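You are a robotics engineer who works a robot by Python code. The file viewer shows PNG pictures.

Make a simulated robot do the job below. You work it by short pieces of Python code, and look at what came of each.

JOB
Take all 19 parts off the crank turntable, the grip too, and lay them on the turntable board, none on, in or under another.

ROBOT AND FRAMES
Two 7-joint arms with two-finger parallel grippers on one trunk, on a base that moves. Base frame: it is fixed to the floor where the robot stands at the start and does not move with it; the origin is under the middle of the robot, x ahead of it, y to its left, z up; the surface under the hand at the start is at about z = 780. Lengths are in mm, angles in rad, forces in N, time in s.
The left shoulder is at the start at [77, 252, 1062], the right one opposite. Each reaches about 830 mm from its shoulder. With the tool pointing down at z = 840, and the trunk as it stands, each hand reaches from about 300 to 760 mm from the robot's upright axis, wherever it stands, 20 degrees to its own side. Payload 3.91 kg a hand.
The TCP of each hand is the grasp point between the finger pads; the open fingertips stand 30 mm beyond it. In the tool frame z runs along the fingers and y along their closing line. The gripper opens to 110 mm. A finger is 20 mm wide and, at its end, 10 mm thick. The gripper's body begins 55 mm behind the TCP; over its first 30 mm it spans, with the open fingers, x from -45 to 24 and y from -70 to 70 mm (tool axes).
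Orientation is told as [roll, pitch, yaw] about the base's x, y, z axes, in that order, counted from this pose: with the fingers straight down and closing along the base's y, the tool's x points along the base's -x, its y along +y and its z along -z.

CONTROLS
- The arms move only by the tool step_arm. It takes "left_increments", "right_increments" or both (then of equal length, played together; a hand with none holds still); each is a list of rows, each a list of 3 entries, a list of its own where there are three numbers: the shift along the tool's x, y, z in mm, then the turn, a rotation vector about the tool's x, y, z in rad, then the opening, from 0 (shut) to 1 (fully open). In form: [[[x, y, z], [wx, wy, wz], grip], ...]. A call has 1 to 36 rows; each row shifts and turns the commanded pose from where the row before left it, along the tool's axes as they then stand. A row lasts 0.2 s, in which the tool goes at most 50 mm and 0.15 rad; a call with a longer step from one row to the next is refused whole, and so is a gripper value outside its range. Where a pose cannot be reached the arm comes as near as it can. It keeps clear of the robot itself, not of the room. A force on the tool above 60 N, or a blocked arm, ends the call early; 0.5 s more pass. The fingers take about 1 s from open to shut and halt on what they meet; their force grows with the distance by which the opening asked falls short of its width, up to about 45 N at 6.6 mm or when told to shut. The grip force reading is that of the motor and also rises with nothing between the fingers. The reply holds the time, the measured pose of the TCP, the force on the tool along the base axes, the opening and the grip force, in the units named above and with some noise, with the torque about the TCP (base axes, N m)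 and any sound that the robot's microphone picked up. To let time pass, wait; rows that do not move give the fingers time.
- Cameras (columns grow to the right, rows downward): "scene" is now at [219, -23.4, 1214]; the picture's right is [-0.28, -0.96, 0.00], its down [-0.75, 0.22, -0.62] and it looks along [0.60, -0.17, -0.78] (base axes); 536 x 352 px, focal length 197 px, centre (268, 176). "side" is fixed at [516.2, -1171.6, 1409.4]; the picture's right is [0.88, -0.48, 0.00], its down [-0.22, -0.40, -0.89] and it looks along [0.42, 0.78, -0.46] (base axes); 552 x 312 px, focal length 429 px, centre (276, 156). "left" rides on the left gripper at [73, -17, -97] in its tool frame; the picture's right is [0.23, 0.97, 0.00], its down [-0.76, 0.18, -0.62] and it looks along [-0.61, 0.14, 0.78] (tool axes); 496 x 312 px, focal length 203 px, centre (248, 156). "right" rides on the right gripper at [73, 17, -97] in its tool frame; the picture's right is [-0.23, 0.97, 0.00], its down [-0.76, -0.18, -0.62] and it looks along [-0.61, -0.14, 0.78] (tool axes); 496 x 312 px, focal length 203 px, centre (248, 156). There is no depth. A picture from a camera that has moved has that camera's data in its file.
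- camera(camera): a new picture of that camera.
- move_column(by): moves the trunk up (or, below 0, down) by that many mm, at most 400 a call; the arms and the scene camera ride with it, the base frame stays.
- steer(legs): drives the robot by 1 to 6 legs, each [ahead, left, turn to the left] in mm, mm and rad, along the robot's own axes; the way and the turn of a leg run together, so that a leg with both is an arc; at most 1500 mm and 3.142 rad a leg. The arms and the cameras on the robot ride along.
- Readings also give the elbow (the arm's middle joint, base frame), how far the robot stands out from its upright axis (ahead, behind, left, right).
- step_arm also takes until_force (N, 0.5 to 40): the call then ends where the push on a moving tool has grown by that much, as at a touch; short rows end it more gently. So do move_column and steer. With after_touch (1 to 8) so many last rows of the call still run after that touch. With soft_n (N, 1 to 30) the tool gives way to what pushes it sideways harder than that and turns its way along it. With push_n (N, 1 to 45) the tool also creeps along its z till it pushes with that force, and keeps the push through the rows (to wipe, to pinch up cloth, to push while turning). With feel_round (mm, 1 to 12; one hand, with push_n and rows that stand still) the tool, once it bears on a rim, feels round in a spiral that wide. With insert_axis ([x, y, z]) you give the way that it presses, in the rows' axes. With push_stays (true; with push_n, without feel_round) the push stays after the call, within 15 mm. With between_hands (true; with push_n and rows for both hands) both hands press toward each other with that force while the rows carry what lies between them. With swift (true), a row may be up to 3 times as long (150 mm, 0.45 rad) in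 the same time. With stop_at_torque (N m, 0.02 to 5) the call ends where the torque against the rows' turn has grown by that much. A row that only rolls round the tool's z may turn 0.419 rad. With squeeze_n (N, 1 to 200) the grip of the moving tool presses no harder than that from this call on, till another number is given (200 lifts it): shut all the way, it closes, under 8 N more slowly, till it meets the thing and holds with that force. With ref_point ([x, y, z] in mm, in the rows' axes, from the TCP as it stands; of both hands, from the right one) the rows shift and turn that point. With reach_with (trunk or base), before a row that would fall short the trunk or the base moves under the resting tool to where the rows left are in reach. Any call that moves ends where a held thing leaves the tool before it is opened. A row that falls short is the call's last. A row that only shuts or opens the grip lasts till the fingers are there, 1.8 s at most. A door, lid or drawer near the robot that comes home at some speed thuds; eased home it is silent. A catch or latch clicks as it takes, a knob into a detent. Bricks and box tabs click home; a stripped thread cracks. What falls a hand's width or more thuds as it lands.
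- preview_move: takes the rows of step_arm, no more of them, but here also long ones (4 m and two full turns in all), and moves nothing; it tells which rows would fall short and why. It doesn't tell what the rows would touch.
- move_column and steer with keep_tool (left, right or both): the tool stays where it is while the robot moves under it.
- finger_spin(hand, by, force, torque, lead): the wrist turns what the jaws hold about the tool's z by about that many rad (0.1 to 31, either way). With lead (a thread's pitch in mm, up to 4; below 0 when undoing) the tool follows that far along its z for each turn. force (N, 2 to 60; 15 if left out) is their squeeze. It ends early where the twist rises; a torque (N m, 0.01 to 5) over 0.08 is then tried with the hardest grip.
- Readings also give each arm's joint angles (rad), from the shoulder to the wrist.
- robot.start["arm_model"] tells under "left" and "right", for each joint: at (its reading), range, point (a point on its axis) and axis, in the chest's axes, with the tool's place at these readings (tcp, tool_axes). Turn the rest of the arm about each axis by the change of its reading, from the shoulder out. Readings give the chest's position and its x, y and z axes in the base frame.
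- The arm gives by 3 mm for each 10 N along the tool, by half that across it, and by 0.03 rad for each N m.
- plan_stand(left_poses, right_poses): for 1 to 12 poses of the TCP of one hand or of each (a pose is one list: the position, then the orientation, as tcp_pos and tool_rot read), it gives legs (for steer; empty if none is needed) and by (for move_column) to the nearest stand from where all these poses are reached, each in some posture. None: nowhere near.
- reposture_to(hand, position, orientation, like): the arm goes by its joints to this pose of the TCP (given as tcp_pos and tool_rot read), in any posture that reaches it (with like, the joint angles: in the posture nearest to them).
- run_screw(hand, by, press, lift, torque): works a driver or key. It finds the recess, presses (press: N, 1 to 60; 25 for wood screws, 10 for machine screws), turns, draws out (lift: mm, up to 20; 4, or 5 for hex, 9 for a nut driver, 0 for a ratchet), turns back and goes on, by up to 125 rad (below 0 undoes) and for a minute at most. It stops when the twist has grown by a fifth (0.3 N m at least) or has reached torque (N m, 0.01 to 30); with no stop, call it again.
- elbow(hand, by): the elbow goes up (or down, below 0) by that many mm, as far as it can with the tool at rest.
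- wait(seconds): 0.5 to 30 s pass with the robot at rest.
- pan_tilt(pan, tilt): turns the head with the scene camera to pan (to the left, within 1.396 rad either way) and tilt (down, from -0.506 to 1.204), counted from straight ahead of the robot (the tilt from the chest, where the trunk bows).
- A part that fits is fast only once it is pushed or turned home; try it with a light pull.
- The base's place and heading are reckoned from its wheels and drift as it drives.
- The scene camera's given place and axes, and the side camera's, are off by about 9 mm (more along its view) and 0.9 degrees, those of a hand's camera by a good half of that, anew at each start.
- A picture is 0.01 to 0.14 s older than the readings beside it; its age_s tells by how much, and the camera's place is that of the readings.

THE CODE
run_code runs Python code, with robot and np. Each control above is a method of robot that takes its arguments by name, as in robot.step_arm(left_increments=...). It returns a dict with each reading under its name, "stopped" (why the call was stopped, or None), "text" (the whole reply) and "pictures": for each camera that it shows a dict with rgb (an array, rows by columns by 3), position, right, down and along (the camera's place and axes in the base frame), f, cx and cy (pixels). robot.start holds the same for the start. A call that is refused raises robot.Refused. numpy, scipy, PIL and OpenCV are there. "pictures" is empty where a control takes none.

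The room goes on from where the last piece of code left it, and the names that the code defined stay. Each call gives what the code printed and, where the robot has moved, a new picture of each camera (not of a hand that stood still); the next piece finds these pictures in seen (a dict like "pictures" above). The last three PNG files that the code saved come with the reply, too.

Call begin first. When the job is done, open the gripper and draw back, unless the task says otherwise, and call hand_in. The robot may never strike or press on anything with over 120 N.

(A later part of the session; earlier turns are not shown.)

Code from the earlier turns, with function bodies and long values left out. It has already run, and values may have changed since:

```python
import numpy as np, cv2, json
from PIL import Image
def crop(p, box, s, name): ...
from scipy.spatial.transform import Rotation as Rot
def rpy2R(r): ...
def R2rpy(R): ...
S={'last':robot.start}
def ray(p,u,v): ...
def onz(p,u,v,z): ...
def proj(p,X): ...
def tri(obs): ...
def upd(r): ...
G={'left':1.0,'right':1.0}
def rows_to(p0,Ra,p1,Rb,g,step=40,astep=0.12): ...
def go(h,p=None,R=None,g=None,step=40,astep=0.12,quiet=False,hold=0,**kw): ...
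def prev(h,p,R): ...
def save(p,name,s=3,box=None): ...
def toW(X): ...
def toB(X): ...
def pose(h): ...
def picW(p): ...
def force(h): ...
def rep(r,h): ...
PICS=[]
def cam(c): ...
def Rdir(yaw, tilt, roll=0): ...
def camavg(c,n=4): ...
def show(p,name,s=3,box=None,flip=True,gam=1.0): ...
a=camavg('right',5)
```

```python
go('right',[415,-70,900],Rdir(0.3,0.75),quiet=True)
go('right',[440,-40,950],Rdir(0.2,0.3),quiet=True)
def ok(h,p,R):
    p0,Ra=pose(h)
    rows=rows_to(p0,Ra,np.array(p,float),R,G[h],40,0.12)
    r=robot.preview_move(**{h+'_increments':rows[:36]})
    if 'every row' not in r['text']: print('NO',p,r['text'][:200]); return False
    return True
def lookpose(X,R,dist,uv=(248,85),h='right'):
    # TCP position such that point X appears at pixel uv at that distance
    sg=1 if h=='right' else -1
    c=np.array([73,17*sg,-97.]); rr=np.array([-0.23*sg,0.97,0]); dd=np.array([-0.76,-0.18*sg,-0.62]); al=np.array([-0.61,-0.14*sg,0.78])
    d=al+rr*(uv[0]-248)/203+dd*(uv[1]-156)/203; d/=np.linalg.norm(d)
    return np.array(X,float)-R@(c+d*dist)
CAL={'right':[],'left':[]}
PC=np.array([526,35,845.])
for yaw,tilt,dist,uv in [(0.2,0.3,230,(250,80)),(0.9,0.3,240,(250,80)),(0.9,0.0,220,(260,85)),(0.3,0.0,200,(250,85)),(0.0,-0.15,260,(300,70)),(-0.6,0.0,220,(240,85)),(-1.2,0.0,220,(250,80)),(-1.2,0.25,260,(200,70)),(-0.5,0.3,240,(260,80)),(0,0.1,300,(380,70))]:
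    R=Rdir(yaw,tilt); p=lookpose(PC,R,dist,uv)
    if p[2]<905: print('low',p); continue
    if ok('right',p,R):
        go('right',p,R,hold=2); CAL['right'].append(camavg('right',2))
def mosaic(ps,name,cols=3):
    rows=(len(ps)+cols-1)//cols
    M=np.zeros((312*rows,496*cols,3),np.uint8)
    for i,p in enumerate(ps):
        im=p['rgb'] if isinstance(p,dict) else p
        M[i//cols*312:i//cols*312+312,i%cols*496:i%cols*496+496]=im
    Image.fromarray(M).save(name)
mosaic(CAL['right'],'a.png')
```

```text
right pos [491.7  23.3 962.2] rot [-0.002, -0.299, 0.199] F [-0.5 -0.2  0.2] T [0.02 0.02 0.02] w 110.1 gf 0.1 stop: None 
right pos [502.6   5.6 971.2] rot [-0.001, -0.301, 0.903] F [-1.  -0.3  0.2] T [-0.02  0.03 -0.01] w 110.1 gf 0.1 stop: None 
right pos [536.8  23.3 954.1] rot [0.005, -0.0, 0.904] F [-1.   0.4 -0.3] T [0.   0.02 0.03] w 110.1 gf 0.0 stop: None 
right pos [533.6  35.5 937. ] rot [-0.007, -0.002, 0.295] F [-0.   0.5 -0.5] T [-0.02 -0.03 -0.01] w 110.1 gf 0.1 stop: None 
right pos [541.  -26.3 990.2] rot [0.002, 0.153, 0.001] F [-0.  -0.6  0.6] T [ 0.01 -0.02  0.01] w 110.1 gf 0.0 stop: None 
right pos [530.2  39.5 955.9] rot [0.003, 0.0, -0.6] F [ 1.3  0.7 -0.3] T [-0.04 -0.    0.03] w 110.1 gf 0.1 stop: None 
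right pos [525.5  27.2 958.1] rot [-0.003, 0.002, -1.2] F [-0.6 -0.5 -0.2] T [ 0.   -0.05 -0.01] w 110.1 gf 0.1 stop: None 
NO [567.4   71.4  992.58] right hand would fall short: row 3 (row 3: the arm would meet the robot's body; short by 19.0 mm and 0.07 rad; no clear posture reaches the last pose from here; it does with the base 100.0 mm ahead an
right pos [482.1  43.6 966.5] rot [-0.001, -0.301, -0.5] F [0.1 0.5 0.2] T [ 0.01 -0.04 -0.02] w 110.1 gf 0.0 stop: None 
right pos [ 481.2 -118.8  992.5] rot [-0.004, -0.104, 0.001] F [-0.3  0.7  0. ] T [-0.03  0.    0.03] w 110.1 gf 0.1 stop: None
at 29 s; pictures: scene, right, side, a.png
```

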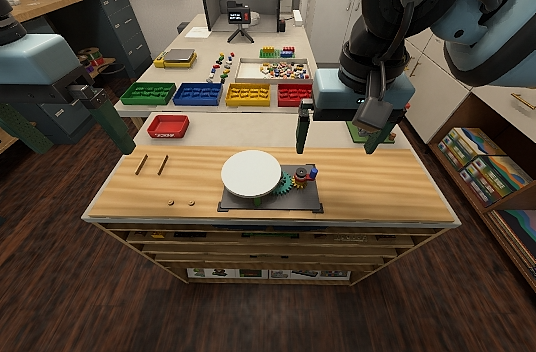

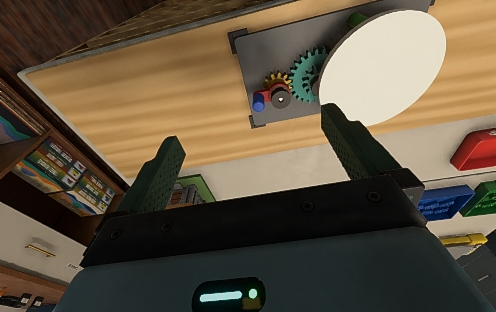

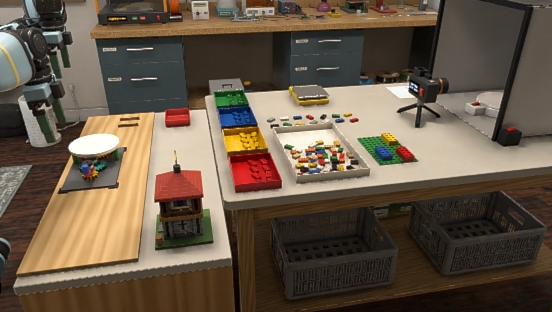

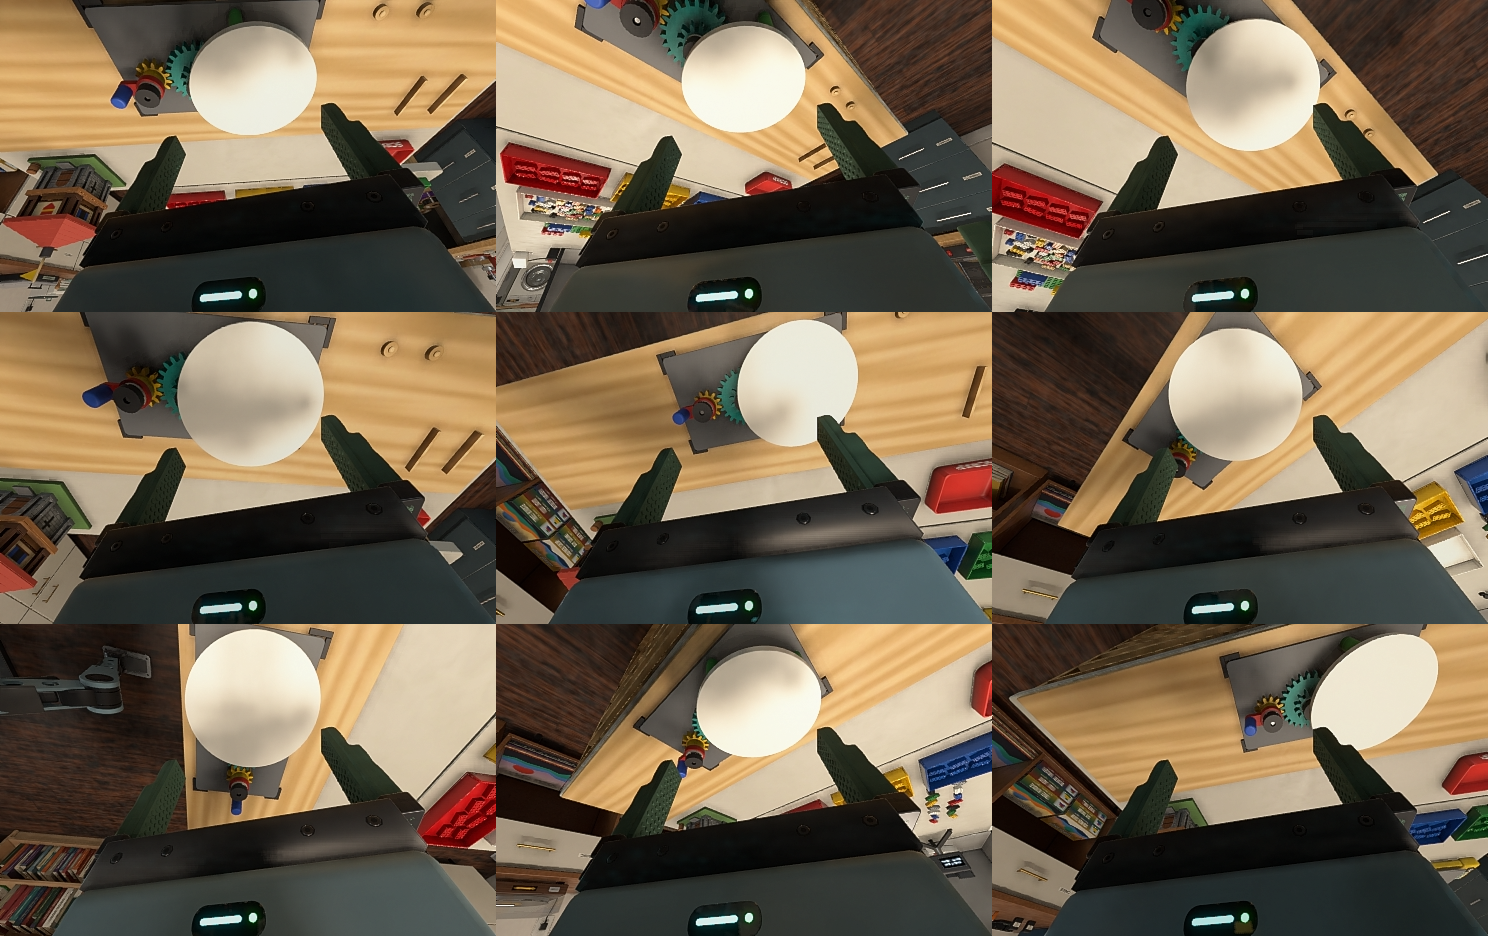

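```python
from scipy.optimize import least_squares
from scipy.ndimage import map_coordinates, gaussian_filter
def camM(p): return np.stack([p['right'],p['down'],p['along']],1)
def corr(p,x):
    q=dict(p); M=camM(p)
    U,_,Vt=np.linalg.svd(M); M=U@Vt
    q['position']=p['position']+M@x[:3]
    M2=M@Rot.from_rotvec(x[3:6]).as_matrix()
    q['right'],q['down'],q['along']=M2.T
    if len(x)>6: q['f']=p['f']*(1+x[6])
    return q
def circ(c,r,n=72):
    t=np.linspace(0,2*np.pi,n,endpoint=False)
    return np.array(c)+np.stack([r*np.cos(t),r*np.sin(t),0*t],1)
def gmask(h):
    m=np.ones((312,496),np.uint8)
    poly=np.array([(0,312),(55,305),(80,262),(100,210),(150,148),(165,130),(182,131),(190,155),(172,205),(345,176),(316,132),(316,98),(338,98),(362,116),(402,162),(420,168),(430,225),(496,290),(496,312)])
    if h=='left': poly=poly*[-1,1]+[496,0]+[-4,0]
    cv2.fillPoly(m,[poly.astype(np.int32)],0)
    return cv2.erode(m,np.ones((5,5),np.uint8))
def rimpts(p,c,r,w):
    B=gaussian_filter(p['rgb'][...,2].astype(float),0.6); m=gmask(p['cam'])
    uv=proj(p,circ(c,r,90)); out=[]
    tg=np.roll(uv,-1,0)-np.roll(uv,1,0); nr=np.stack([tg[:,1],-tg[:,0]],1); nr/=np.linalg.norm(nr,axis=1)[:,None]
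    if ((uv-uv.mean(0))*nr).sum()<0: nr=-nr
    s=np.arange(-w,w+.01,0.1)
    for a,n in zip(uv,nr):
        pts=a+s[:,None]*n
        if pts.min()<2 or pts[:,0].max()>493 or pts[:,1].max()>309: continue
        if not m[pts[:,1].astype(int),pts[:,0].astype(int)].all(): continue
        v=map_coordinates(B,[pts[:,1]-.5,pts[:,0]-.5],order=3,mode='nearest')
        g=-np.gradient(v,0.1); i=g.argmax()
        if g[i]>15 and 0<i<len(s)-1: out.append(pts[i])
    return np.array(out)
def rays(p,uv):
    d=p['along']+np.outer((uv[:,0]-p['cx'])/p['f'],p['right'])+np.outer((uv[:,1]-p['cy'])/p['f'],p['down'])
    return d
def onzs(p,uv,z):
    d=rays(p,uv); return p['position']+d*((z-p['position'][2])/d[:,2])[:,None]
def fitcal(h,c0,usef=False):
    x=np.r_[np.zeros(7),c0]
    for w in (12,6,3,2):
        E=[rimpts(corr(p,x[:7]),x[7:10],x[10],w) for p in CAL[h]]
        def res(x):
            o=[]
            for p,e in zip(CAL[h],E):
                X=onzs(corr(p,x[:7]),e,x[9]); o.append(np.linalg.norm(X[:,:2]-x[7:9],axis=1)-x[10])
            return np.r_[np.concatenate(o),x[:3]/5*.5,x[3:6]/0.009*.5,x[6]/(0.01 if usef else 1e-5)]
        sol=least_squares(res,x,loss='soft_l1',f_scale=0.3,x_scale=np.r_[1,1,1,.005,.005,.005,.005,1,1,1,1]); x=sol.x
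        print(w,np.round(x[:3],2),np.round(x[3:7],4).tolist(),x[7:],np.median(abs(sol.fun)))
    for p,e in zip(CAL[h],E):
        X=onzs(corr(p,x[:7]),e,x[9])
        s=least_squares(lambda y:np.linalg.norm(X[:,:2]-y[:2],axis=1)-y[2],x[[7,8,10]],loss='soft_l1',f_scale=.3)
        print(len(e),s.x-x[[7,8,10]],np.median(abs(s.fun)).round(2))
    return x
xr=fitcal('right',[526,35,845,67.])
xr2=fitcal('right',[526,35,845,67.],True)
```

```text
12 [-0.29 -1.18 -9.28] [0.0111, 0.0058, -0.0065, 0.0] [528.86  35.92 851.64  69.38] 0.44285452701526395
6 [ -0.18  -1.73 -11.18] [0.0048, 0.0054, -0.0071, 0.0] [528.95  35.88 852.95  69.48] 0.35358013557294043
3 [ -0.14  -1.6  -11.22] [0.0052, 0.0051, -0.007, 0.0] [528.96  35.86 853.    69.47] 0.35779260048084893
2 [ -0.15  -1.58 -11.19] [0.0052, 0.0051, -0.007, 0.0] [528.96  35.86 852.98  69.47] 0.3467798570847407
89 [0.38 0.13 0.15] 0.13
90 [-0.37  0.17 -0.08] 0.18
83 [0.67 0.08 0.12] 0.1
84 [-0.28 -0.32 -0.1 ] 0.08
78 [-0.6   0.04  0.13] 0.07
88 [ 0.22 -1.63  0.19] 0.1
87 [ 0.24  0.   -0.12] 0.09
86 [-0.61  1.01 -0.02] 0.19
66 [ 0.33 -0.2   0.06] 0.15
12 [-0.42 -0.92 -9.91] [0.012, 0.0062, -0.0062, 0.0037] [528.86  35.91 851.67  69.37] 0.4500585714415166
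6 [ -0.61  -1.05 -13.  ] [0.0076, 0.0069, -0.0062, 0.011] [528.93  35.88 852.96  69.45] 0.3523923027195295
3 [ -0.54  -0.84 -12.98] [0.0082, 0.0065, -0.0063, 0.0106] [528.95  35.86 852.99  69.45] 0.351349090342957
2 [ -0.53  -0.86 -12.87] [0.0082, 0.0064, -0.0063, 0.0101] [528.96  35.85 852.97  69.45] 0.3550789510734802
89 [0.4  0.15 0.13] 0.13
90 [-0.39  0.2  -0.11] 0.16
83 [0.67 0.09 0.11] 0.13
84 [-0.3  -0.33 -0.06] 0.07
78 [-0.54  0.03  0.15] 0.08
89 [ 0.22 -1.62  0.17] 0.11
87 [ 0.24  0.02 -0.1 ] 0.1
86 [-0.6   1.02 -0.04] 0.19
67 [ 0.29 -0.16  0.04] 0.14
at 29 s; pictures: none, as the robot has not moved
```

```python
D0=Rdir(0,0)
go('right',[520,-220,900],D0,g=0,hold=3)
go('right',[520,-220,835],D0,hold=2)
r=go('right',[520,-220,800],D0,step=2,until_force=2)
r=upd(robot.wait(seconds=0.5)); rep(r,'right')
b1=camavg('right',2)
go('right',[520,-220,910],D0)
go('right',[529,36,910],D0,hold=2)
go('right',[529,36,892],D0,hold=2)
r=go('right',[529,36,865],D0,step=1.5,until_force=2)
r=upd(robot.wait(seconds=0.5)); rep(r,'right')
b2=camavg('right',2)
go('right',[529,36,920],D0)
show(b1,'a.png',4,(150,50,350,220),flip=False)
```

```text
right pos [ 521.6 -218.   899.3] rot [-0.0, 0.001, -0.0] F [ 0.2 -0.   0.4] T [-0.03 -0.02 -0.01] w 0.0 gf 31.2 stop: None 
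right pos [ 519.7 -217.3  835.5] rot [-0.0, 0.001, -0.0] F [-0.4  0.3 -0.3] T [-0.01 -0.   -0.01] w 0.0 gf 31.1 stop: None 
right pos [ 518.1 -219.   822.1] rot [-0.0, 0.001, -0.0] F [-0.6 -0.1  1. ] T [ 0.01  0.01 -0.02] w 0.0 gf 31.3 stop: stopped in row 8 (right hand): the force on the tool changed by as much as was asked; the commanded pose now lies on the row's line, as far along as the tool got 
right pos [ 518.  -219.   822.1] rot [-0.0, 0.001, -0.0] F [ 0.5 -0.4 -0.2] T [ 0.03 -0.   -0.01] w 0.0 gf 32.0 stop: None 
right pos [ 519.5 -220.7  911.2] rot [0.002, 0.001, 0.0] F [-0.2  0.8  0.6] T [0.03 0.03 0.02] w 0.0 gf 31.1 stop: None 
right pos [528.2  34.  911.1] rot [0.0, 0.002, 0.0] F [-0.6  0.1 -1. ] T [ 0.01 -0.01  0.01] w 0.0 gf 31.2 stop: None 
right pos [528.3  38.9 891.7] rot [0.0, -0.006, 0.001] F [-0.3  0.6  0.5] T [-0.04 -0.02  0.  ] w 0.0 gf 31.2 stop: None 
right pos [531.   37.5 884.3] rot [-0.002, -0.005, 0.002] F [-1.1  0.7  0.3] T [0.   0.   0.01] w 0.0 gf 30.3 stop: stopped in row 7 (right hand): the force on the tool changed by as much as was asked; the commanded pose now lies on the row's line, as far along as the tool got 
right pos [530.8  37.5 884.2] rot [-0.002, -0.005, 0.002] F [ 0.4 -0.3 -0.1] T [-0.05  0.02  0.03] w 0.0 gf 31.2 stop: None 
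right pos [529.2  35.4 917.4] rot [-0.001, 0.001, 0.002] F [-0.4  0.2  1.1] T [ 0.03 -0.02  0.01] w 0.0 gf 30.8 stop: None
at 41 s; pictures: scene, right, side, a.png
```

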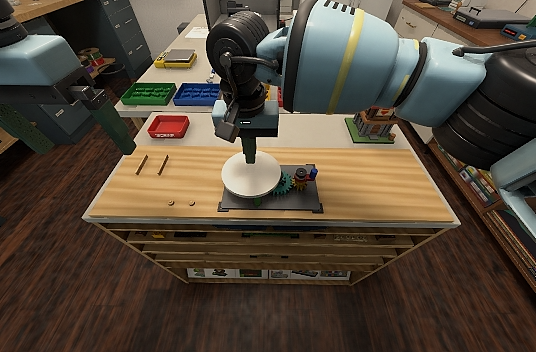

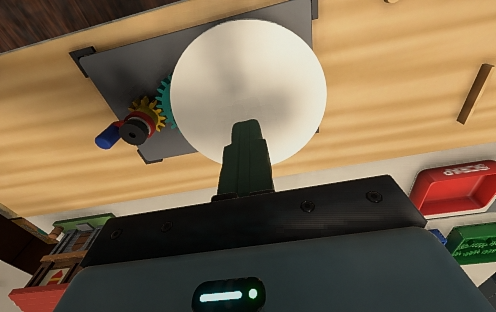

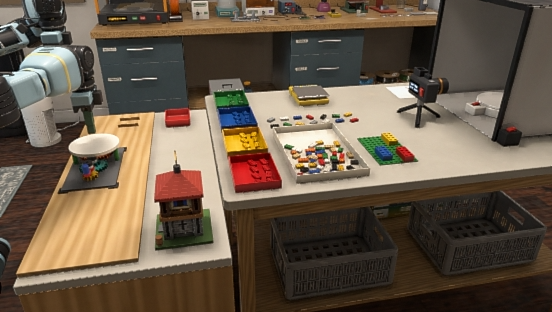

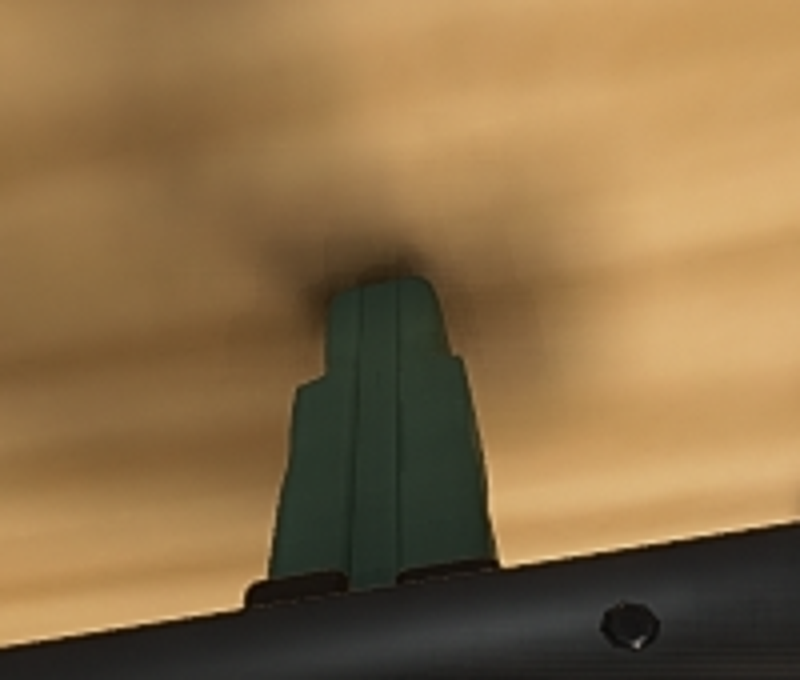

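```python
ZB=792.0
def fitcal(h,c0,zfix=None,x0=None):
    x=np.r_[np.zeros(7) if x0 is None else x0,c0]
    for w in (12,6,3,2):
        E=[rimpts(corr(p,x[:7]),x[7:10],x[10],w) for p in CAL[h]]
        def res(x):
            o=[]
            for p,e in zip(CAL[h],E):
                X=onzs(corr(p,x[:7]),e,x[9]); o.append(np.linalg.norm(X[:,:2]-x[7:9],axis=1)-x[10])
            return np.r_[np.concatenate(o),x[:3]/5*.5,x[3:6]/0.009*.5,x[6]/1e-5,0 if zfix is None else (x[9]-zfix)*30]
        sol=least_squares(res,x,loss='soft_l1',f_scale=0.5,x_scale=np.r_[1,1,1,.005,.005,.005,.005,1,1,1,1]); x=sol.x
    print(w,np.round(x[:3],2),np.round(x[3:7],4).tolist(),x[7:],np.median(abs(sol.fun)))
    for p,e in zip(CAL[h],E):
        X=onzs(corr(p,x[:7]),e,x[9])
        s=least_squares(lambda y:np.linalg.norm(X[:,:2]-y[:2],axis=1)-y[2],x[[7,8,10]],loss='soft_l1',f_scale=.3)
        print(len(e),s.x-x[[7,8,10]],np.median(abs(s.fun)).round(2))
    return x
CAL['right'].append(b2)
xr=fitcal('right',[529,36,854,69.5],854,xr[:7])
XC={'right':xr[:6]}
def C(p): return corr(p,XC[p['cam']])
def fine(h,p,R,g=None,tol=0.5,n=3,**kw):
    r=go(h,p,R,g,quiet=True,hold=1,**kw)
    for i in range(n):
        if r['stopped']: break
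        q,Rq=pose(h)
        if np.linalg.norm(q-p)<tol and np.linalg.norm(Rot.from_matrix(Rq.T@R).as_rotvec())<0.005: break
        r=go(h,p,R,quiet=True,hold=1)
    rep(r,h); return r
V=[]
CC=np.array([528,-85,840.])
go('right',[520,-60,930],D0,g=1)
for yaw,tilt,dist,uv in [(0,0,190,(250,85)),(0,0.45,185,(255,105)),(0.9,0.35,180,(255,105)),(-0.6,0.25,185,(255,105))]:
    R=Rdir(yaw,tilt); p=lookpose(CC,R,dist,uv); p[2]=max(p[2],900)
    if ok('right',p,R):
        go('right',p,R,hold=2); V.append(camavg('right',3))
def multi(ps,Xc,name,half=55,s=7,cols=2,gam=0.75,draw=None,flip=True):
    tiles=[]
    for p in ps:
        q=C(p) if p['cam'] in XC else p
        c=proj(q,Xc); x0=int(round(c[0]))-half; y0=int(round(c[1]))-half
        rgb=(255*(p['rgb']/255.)**gam).astype(np.uint8)
        im=np.array(Image.fromarray(rgb).crop((x0,y0,x0+2*half,y0+2*half)).resize((2*half*s,2*half*s),Image.BICUBIC))
        if draw:
            for k,X in enumerate(draw):
                uv=(proj(q,X)-[x0,y0])*s
                col=[(255,0,255),(0,255,0),(0,255,255),(255,255,0),(255,80,80)][k%5]
                for w in np.atleast_2d(uv): cv2.circle(im,(int(w[0]),int(w[1])),1,col,-1)
        if flip: im=im[::-1,::-1]
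        tiles.append(im)
    while len(tiles)%cols: tiles.append(np.zeros_like(tiles[0]))
    Image.fromarray(np.vstack([np.hstack(tiles[i:i+cols]) for i in range(0,len(tiles),cols)])).save(name)
multi(V,CC,'a.png',half=50,s=7)
```

```text
2 [ -0.5   -2.19 -12.39] [-0.0002, 0.0064, -0.0073, 0.0] [528.97  35.8  853.99  69.55] 0.32499298974953916
89 [0.2  0.11 0.22] 0.17
90 [-0.46  0.05 -0.01] 0.22
83 [0.72 0.13 0.13] 0.14
84 [-0.35 -0.31 -0.11] 0.08
78 [-0.33  0.03  0.1 ] 0.08
90 [ 0.2  -1.64  0.18] 0.13
87 [ 0.2   0.03 -0.13] 0.1
80 [-0.8   1.08  0.05] 0.2
66 [ 0.41 -0.18  0.17] 0.24
55 [ 0.35  0.52 -0.26] 0.14
right pos [521.5 -59.1 931.8] rot [0.006, -0.001, 0.003] F [-0.6 -0.4  0.8] T [-0.    0.04 -0.03] w 110.1 gf 0.1 stop: None 
right pos [535.  -89.7 920.4] rot [-0.002, 0.0, -0.009] F [-0.4 -0.4 -0.8] T [-0.03 -0.04 -0.05] w 110.1 gf 0.0 stop: None 
right pos [496.5 -92.2 902.6] rot [-0.002, -0.448, -0.0] F [-0.9  0.   0.4] T [ 0.04 -0.02  0.05] w 110.1 gf 0.1 stop: None 
right pos [ 517.5 -106.8  903.4] rot [0.002, -0.352, 0.904] F [0.2 0.3 0. ] T [0.02 0.02 0.01] w 110.1 gf 0.1 stop: None 
right pos [507.6 -78.6 906.9] rot [-0.005, -0.253, -0.598] F [ 0.9 -0.6 -1.1] T [-0.    0.01 -0.01] w 110.1 gf 0.0 stop: None
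at 50 s; pictures: scene, right, side, a.png
```

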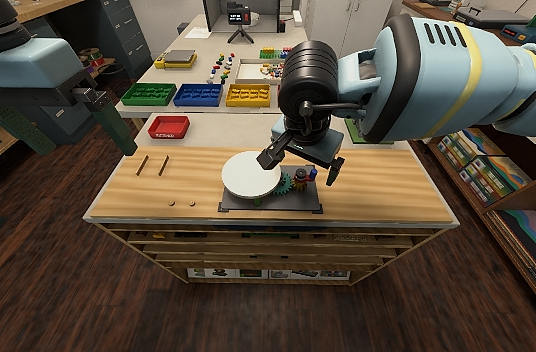

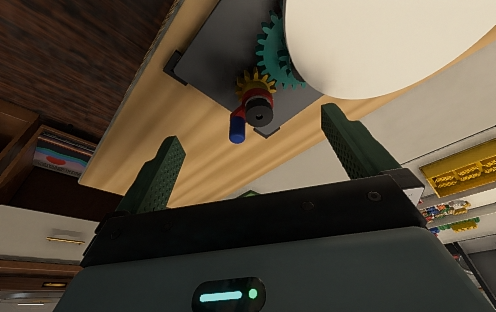

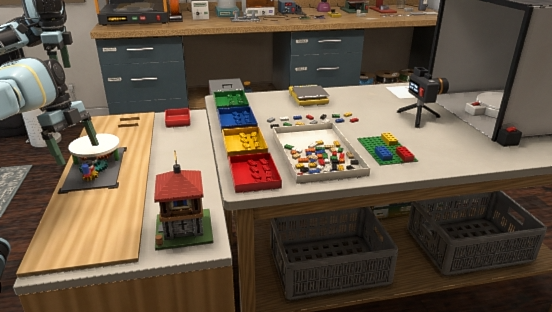

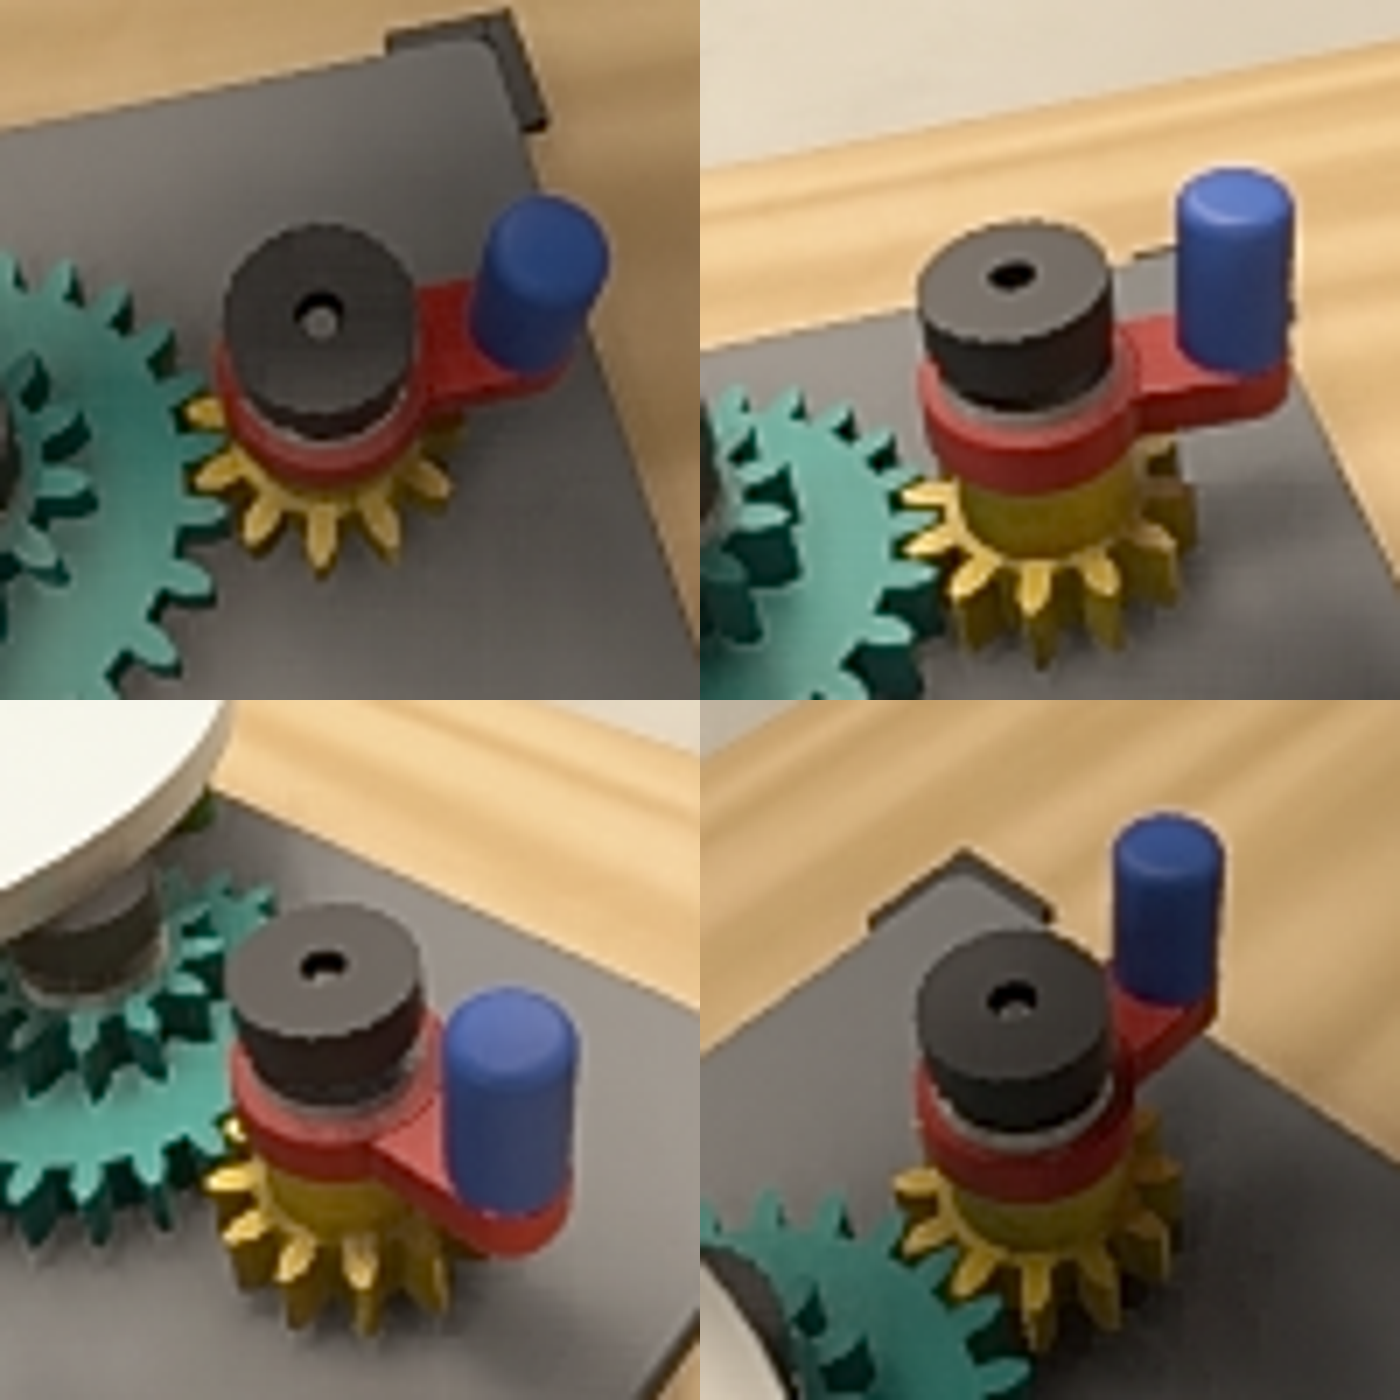

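```python
def mpx(ps,Xc,half,s,cols,x,y,flip=True):
    T=2*half*s; i=int(y//T)*cols+int(x//T); p=ps[i]; q=C(p) if p['cam'] in XC else p
    x%=T;y%=T
    if flip: x=T-x;y=T-y
    c=proj(q,Xc); x0=int(round(c[0]))-half; y0=int(round(c[1]))-half
    return q,x0+x/s,y0+y/s
def mtri(ps,Xc,half,s,cols,pts):
    return tri([mpx(ps,Xc,half,s,cols,x,y) for x,y in pts])
print('cap',mtri(V,CC,50,7,2,[(319,314),(1013,275),(323,966),(1012,1000)]))
print('grip',mtri(V,CC,50,7,2,[(549,243),(1236,195),(511,1035),(1168,845)]))
X=mtri(V,CC,50,7,2,[(319,314),(1013,275),(323,966),(1012,1000)])[0]
Y=mtri(V,CC,50,7,2,[(549,243),(1236,195),(511,1035),(1168,845)])[0]
multi(V,CC,'a.png',half=50,s=7,draw=[np.vstack([circ(X,12),circ(X-[0,0,10],12)]),np.vstack([circ(Y-[0,0,2],7),circ(Y-[0,0,24],7)]),np.vstack([circ(X-[0,0,17],14),circ(X-[0,0,25],14)]),circ(X-[0,0,15],11)])
```

```text
cap (array([529.06, -81.39, 852.24]), [array([0.1, 0.3]), array([0.4, 0.2]), array([-0.3,  0.1]), array([-0.7, -0.4])])
grip (array([ 529.18, -111.79,  857.61]), [array([-0.2, -0. ]), array([0.3, 0.1]), array([-0.5,  0.6]), array([-0.5, -0.6])])
at 50 s; pictures: a.png
```

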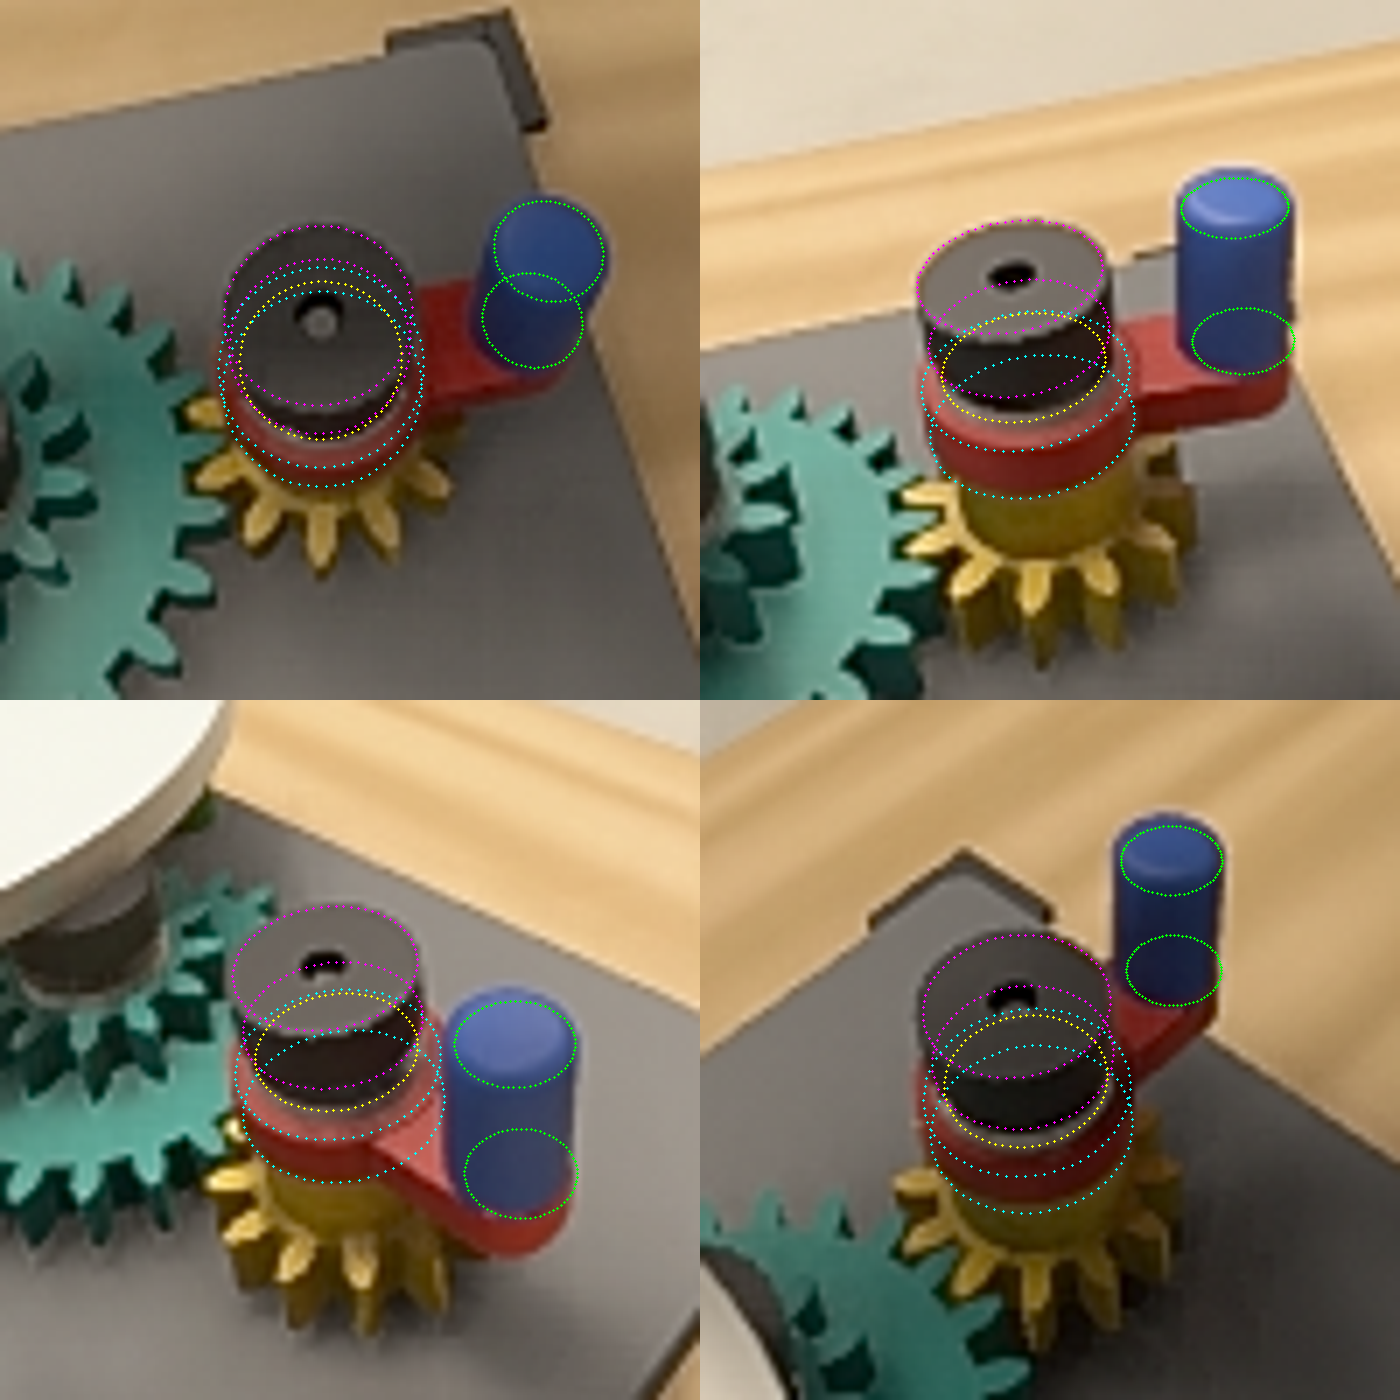

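```python
DM=Rdir(-np.pi/2,0)
GR=np.array([529.2,-111.7])
go('right',[520,-100,925],Rdir(-0.8,0),g=0.36)
if ok('right',[*GR,905],DM):
    fine('right',np.r_[GR,905],DM)
    print(S['last']['right_joint angles'],toW(S['last']['right_elbow']))
    for p in ([*GR,869],[600,-400,830],[470,-400,830],[470,-200,830],[650,-200,830]): print(p,ok('right',p,DM))
    a=camavg('right',2)
    multi([a],np.r_[GR,858],'a.png',half=70,s=7,cols=1,draw=[circ([*GR,856],8)])
```

```text
right pos [ 518.4 -100.5  924.7] rot [0.001, 0.007, -0.801] F [-1.   0.3 -0.5] T [-0.    0.01  0.01] w 39.5 gf 0.1 stop: None 
right pos [ 529.  -111.   906.9] rot [-0.004, -0.001, -1.572] F [-0.6  0.3  0.8] T [-0.    0.04  0.  ] w 39.5 gf 0.0 stop: None 
[2.185, 0.473, -1.578, 1.648, -1.511, 1.588, -0.41] [ 378.67 -381.43 1088.5 ]
[np.float64(529.2), np.float64(-111.7), 869] True
[600, -400, 830] True
[470, -400, 830] True
[470, -200, 830] True
[650, -200, 830] True
at 54 s; pictures: scene, right, side, a.png
```

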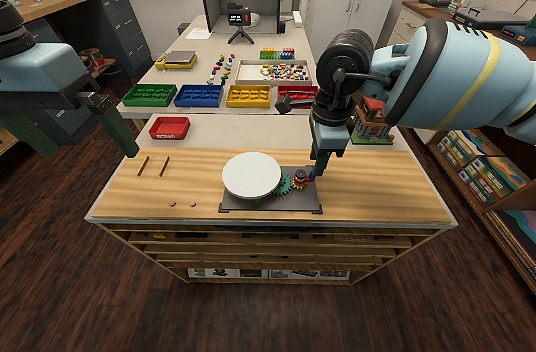

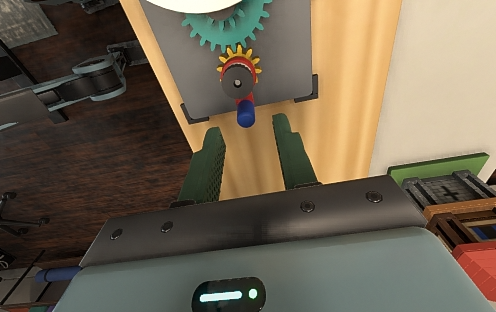

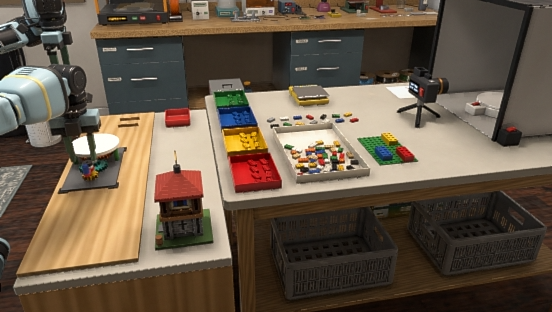

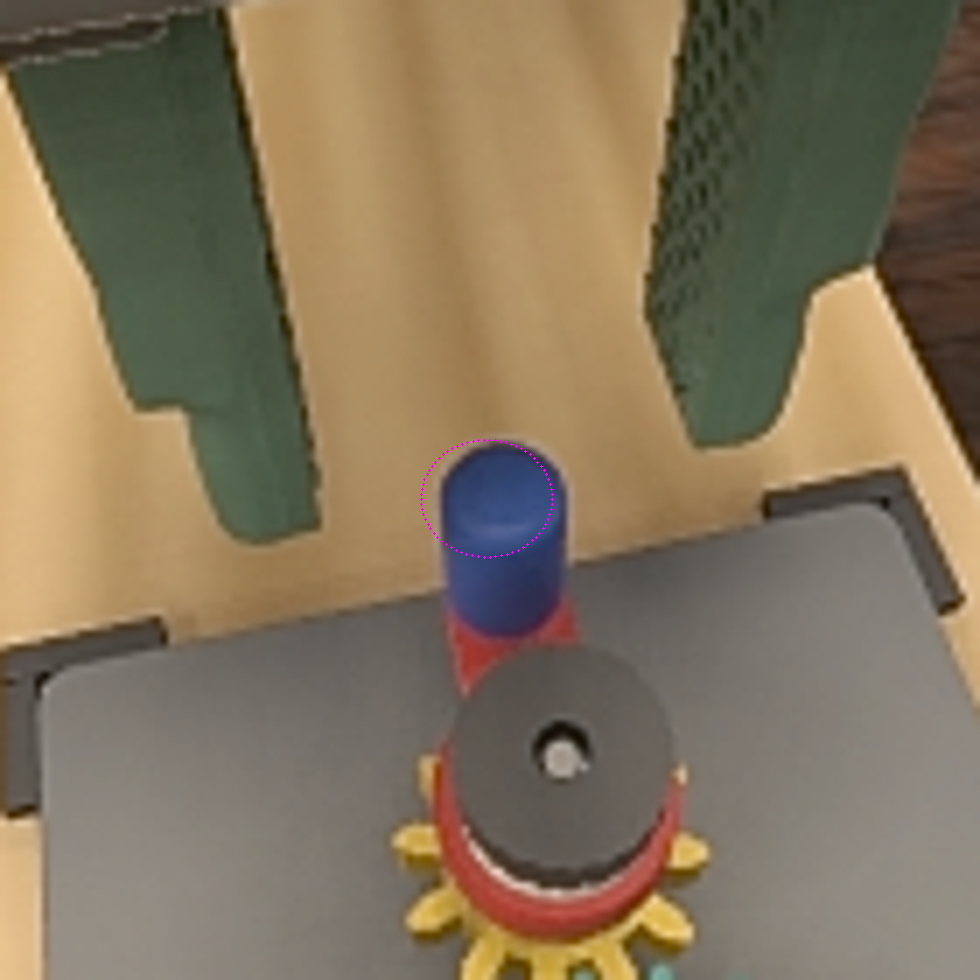

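```python
def fingerpts(p,w):
    P_,R_=p['tool']; o=[]
    for sy in(-1,1):
        for t in np.linspace(-10,10,9): o.append([t,sy*w/2,30])
        for z in np.linspace(-20,30,15): o+= [[10,sy*w/2,z],[-10,sy*w/2,z]]
    return P_+np.array(o)@R_.T
multi([a],a['tool'][0]+[0,0,-20],'a.png',half=70,s=7,cols=1,draw=[fingerpts(a,39.5)])
v=V[0]
multi([v],v['tool'][0]+[0,0,-20],'b.png',half=120,s=5,cols=1,draw=[fingerpts(v,110.1)])
for i in range(4):
    go('right',np.r_[GR,905],DM,hold=2)
```

```text
right pos [ 528.6 -111.4  904.9] rot [0.004, 0.0, -1.571] F [-0.3  0.   0.1] T [0.   0.02 0.01] w 39.5 gf 0.0 stop: None 
right pos [ 529.3 -111.5  904.3] rot [-0.008, 0.001, -1.571] F [ 0.3 -0.1 -0.1] T [-0.03  0.01  0.  ] w 39.5 gf 0.0 stop: None 
right pos [ 528.7 -111.4  904.2] rot [0.002, 0.0, -1.57] F [-0.5  0.1 -0.5] T [-0.02  0.02  0.01] w 39.5 gf 0.1 stop: None 
right pos [ 529.8 -112.9  906.6] rot [0.002, 0.0, -1.57] F [ 0.3 -0.2  0.1] T [-0.01  0.01 -0.01] w 39.5 gf 0.1 stop: None
at 57 s; pictures: scene, side, a.png, b.png
```

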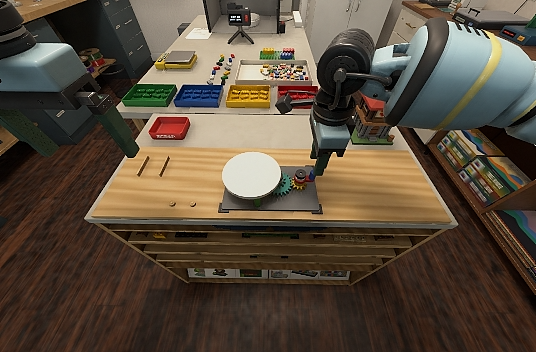

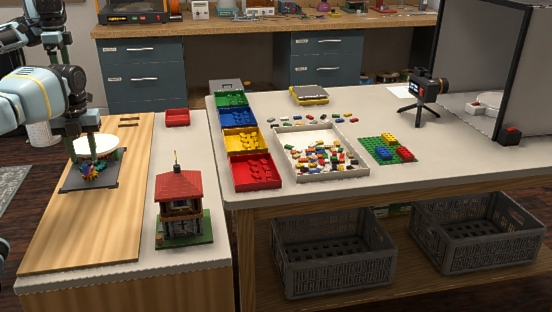

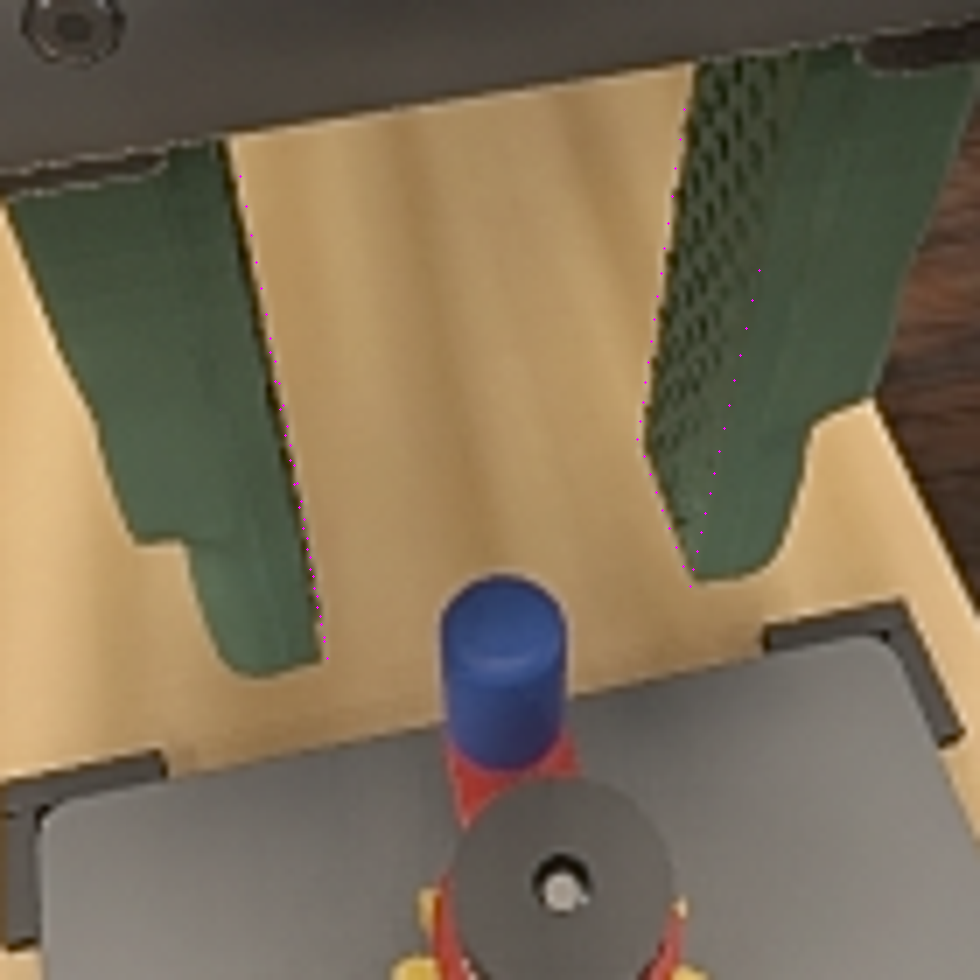

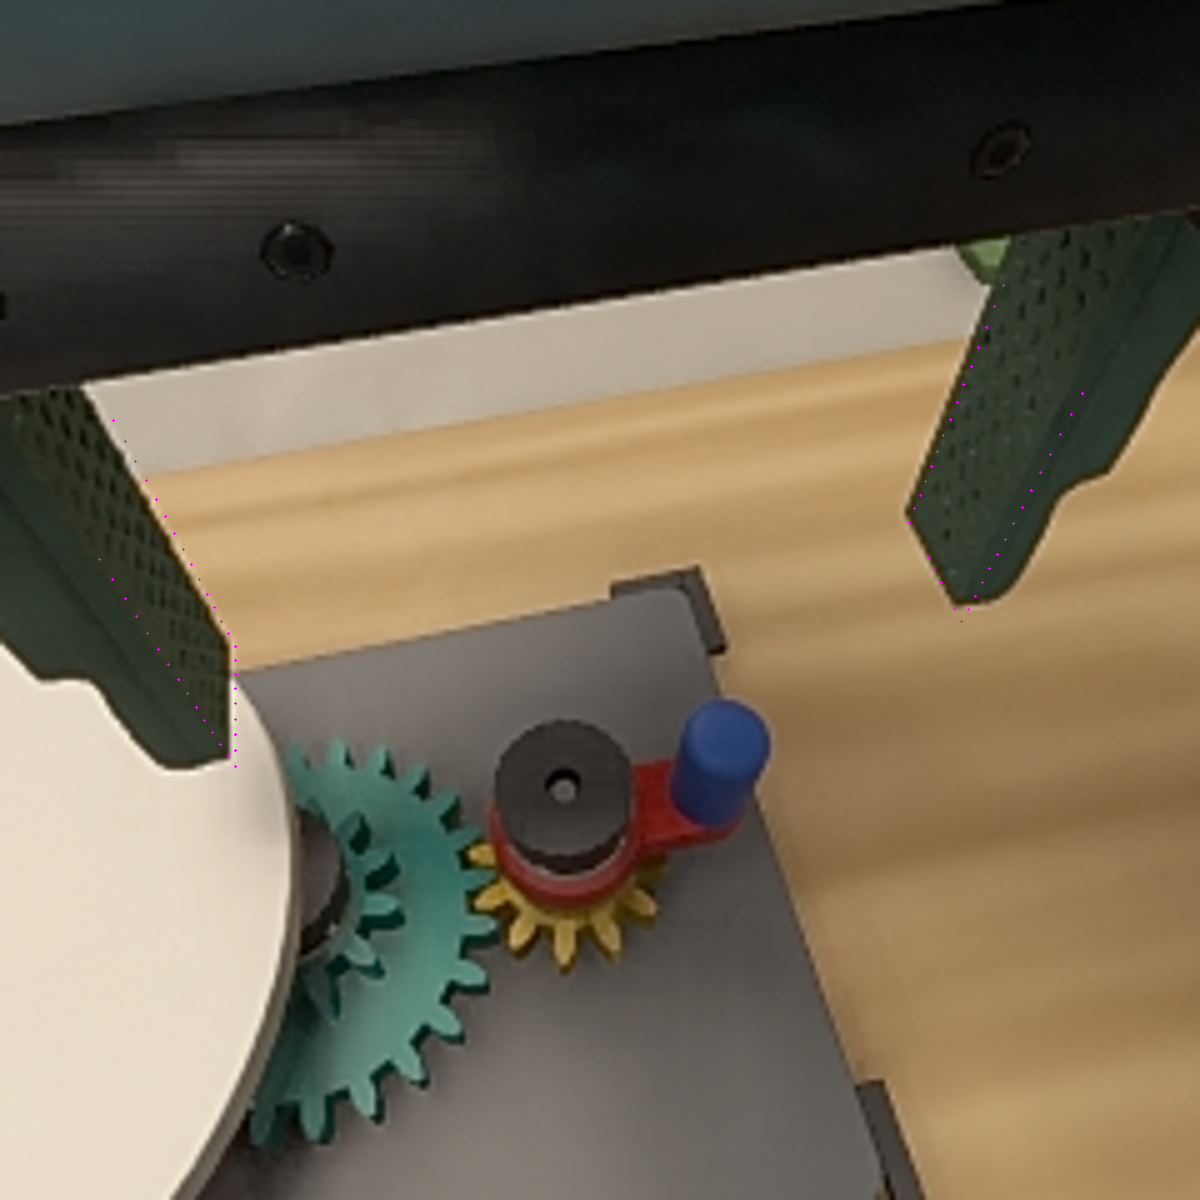

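```python
def rel(h,d,g=None,step=40,hold=0,quiet=False,rz=0,**kw):
    p0,Ra=pose(h); d=np.array(d,float)
    if g is not None: G[h]=g
    rows=rows_to(p0,Ra,p0+d,Rot.from_euler('z',rz).as_matrix()@Ra,G[h],step,0.12)+[[[0,0,0],[0,0,0],float(G[h])]]*hold
    for i in range(0,len(rows),36):
        r=upd(robot.step_arm(**{h+'_increments':rows[i:i+36]},**kw))
        if r['stopped']: break
    if not quiet or r['stopped']: rep(r,h)
    return r
def grip(h,g,sq=None,hold=2):
    G[h]=g; kw={} if sq is None else {'squeeze_n':sq}
    r=upd(robot.step_arm(**{h+'_increments':[[[0,0,0],[0,0,0],float(g)]]*(1+hold)},**kw)); rep(r,h); return r
def wait(h,t=0.6):
    r=upd(robot.wait(seconds=t)); rep(r,h); return r
def look(h='right',dz=-25,draw=None,half=65,s=7,name='a.png',n=2,gam=0.75):
    a=camavg(h,n); P_,R_=a['tool']; w=S['last'][h+'_gripper_width']
    Xc=P_+R_[:,2]*(-dz)
    multi([a],Xc,name,half=half,s=s,cols=1,draw=draw,gam=gam)
    S['look']=(a,Xc,half,s); return a
def lk(x,y,z):
    a,Xc,half,s=S['look']; return onz(*mpx([a],Xc,half,s,1,x,y),z)
p,_=pose('right')
rel('right',np.array([527.6,-111.7,869.5])-p,step=15,hold=2)
p,_=pose('right')
a=look(draw=[np.vstack([circ([p[0],p[1],856],8),circ([p[0],p[1],836],8)])])
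```

```text
right pos [ 528.4 -112.1  869.3] rot [0.002, -0.002, -1.57] F [-0.7  0.1  0.3] T [-0.02 -0.02 -0.03] w 39.5 gf 0.1 stop: None
at 58 s; pictures: scene, right, side, a.png
```

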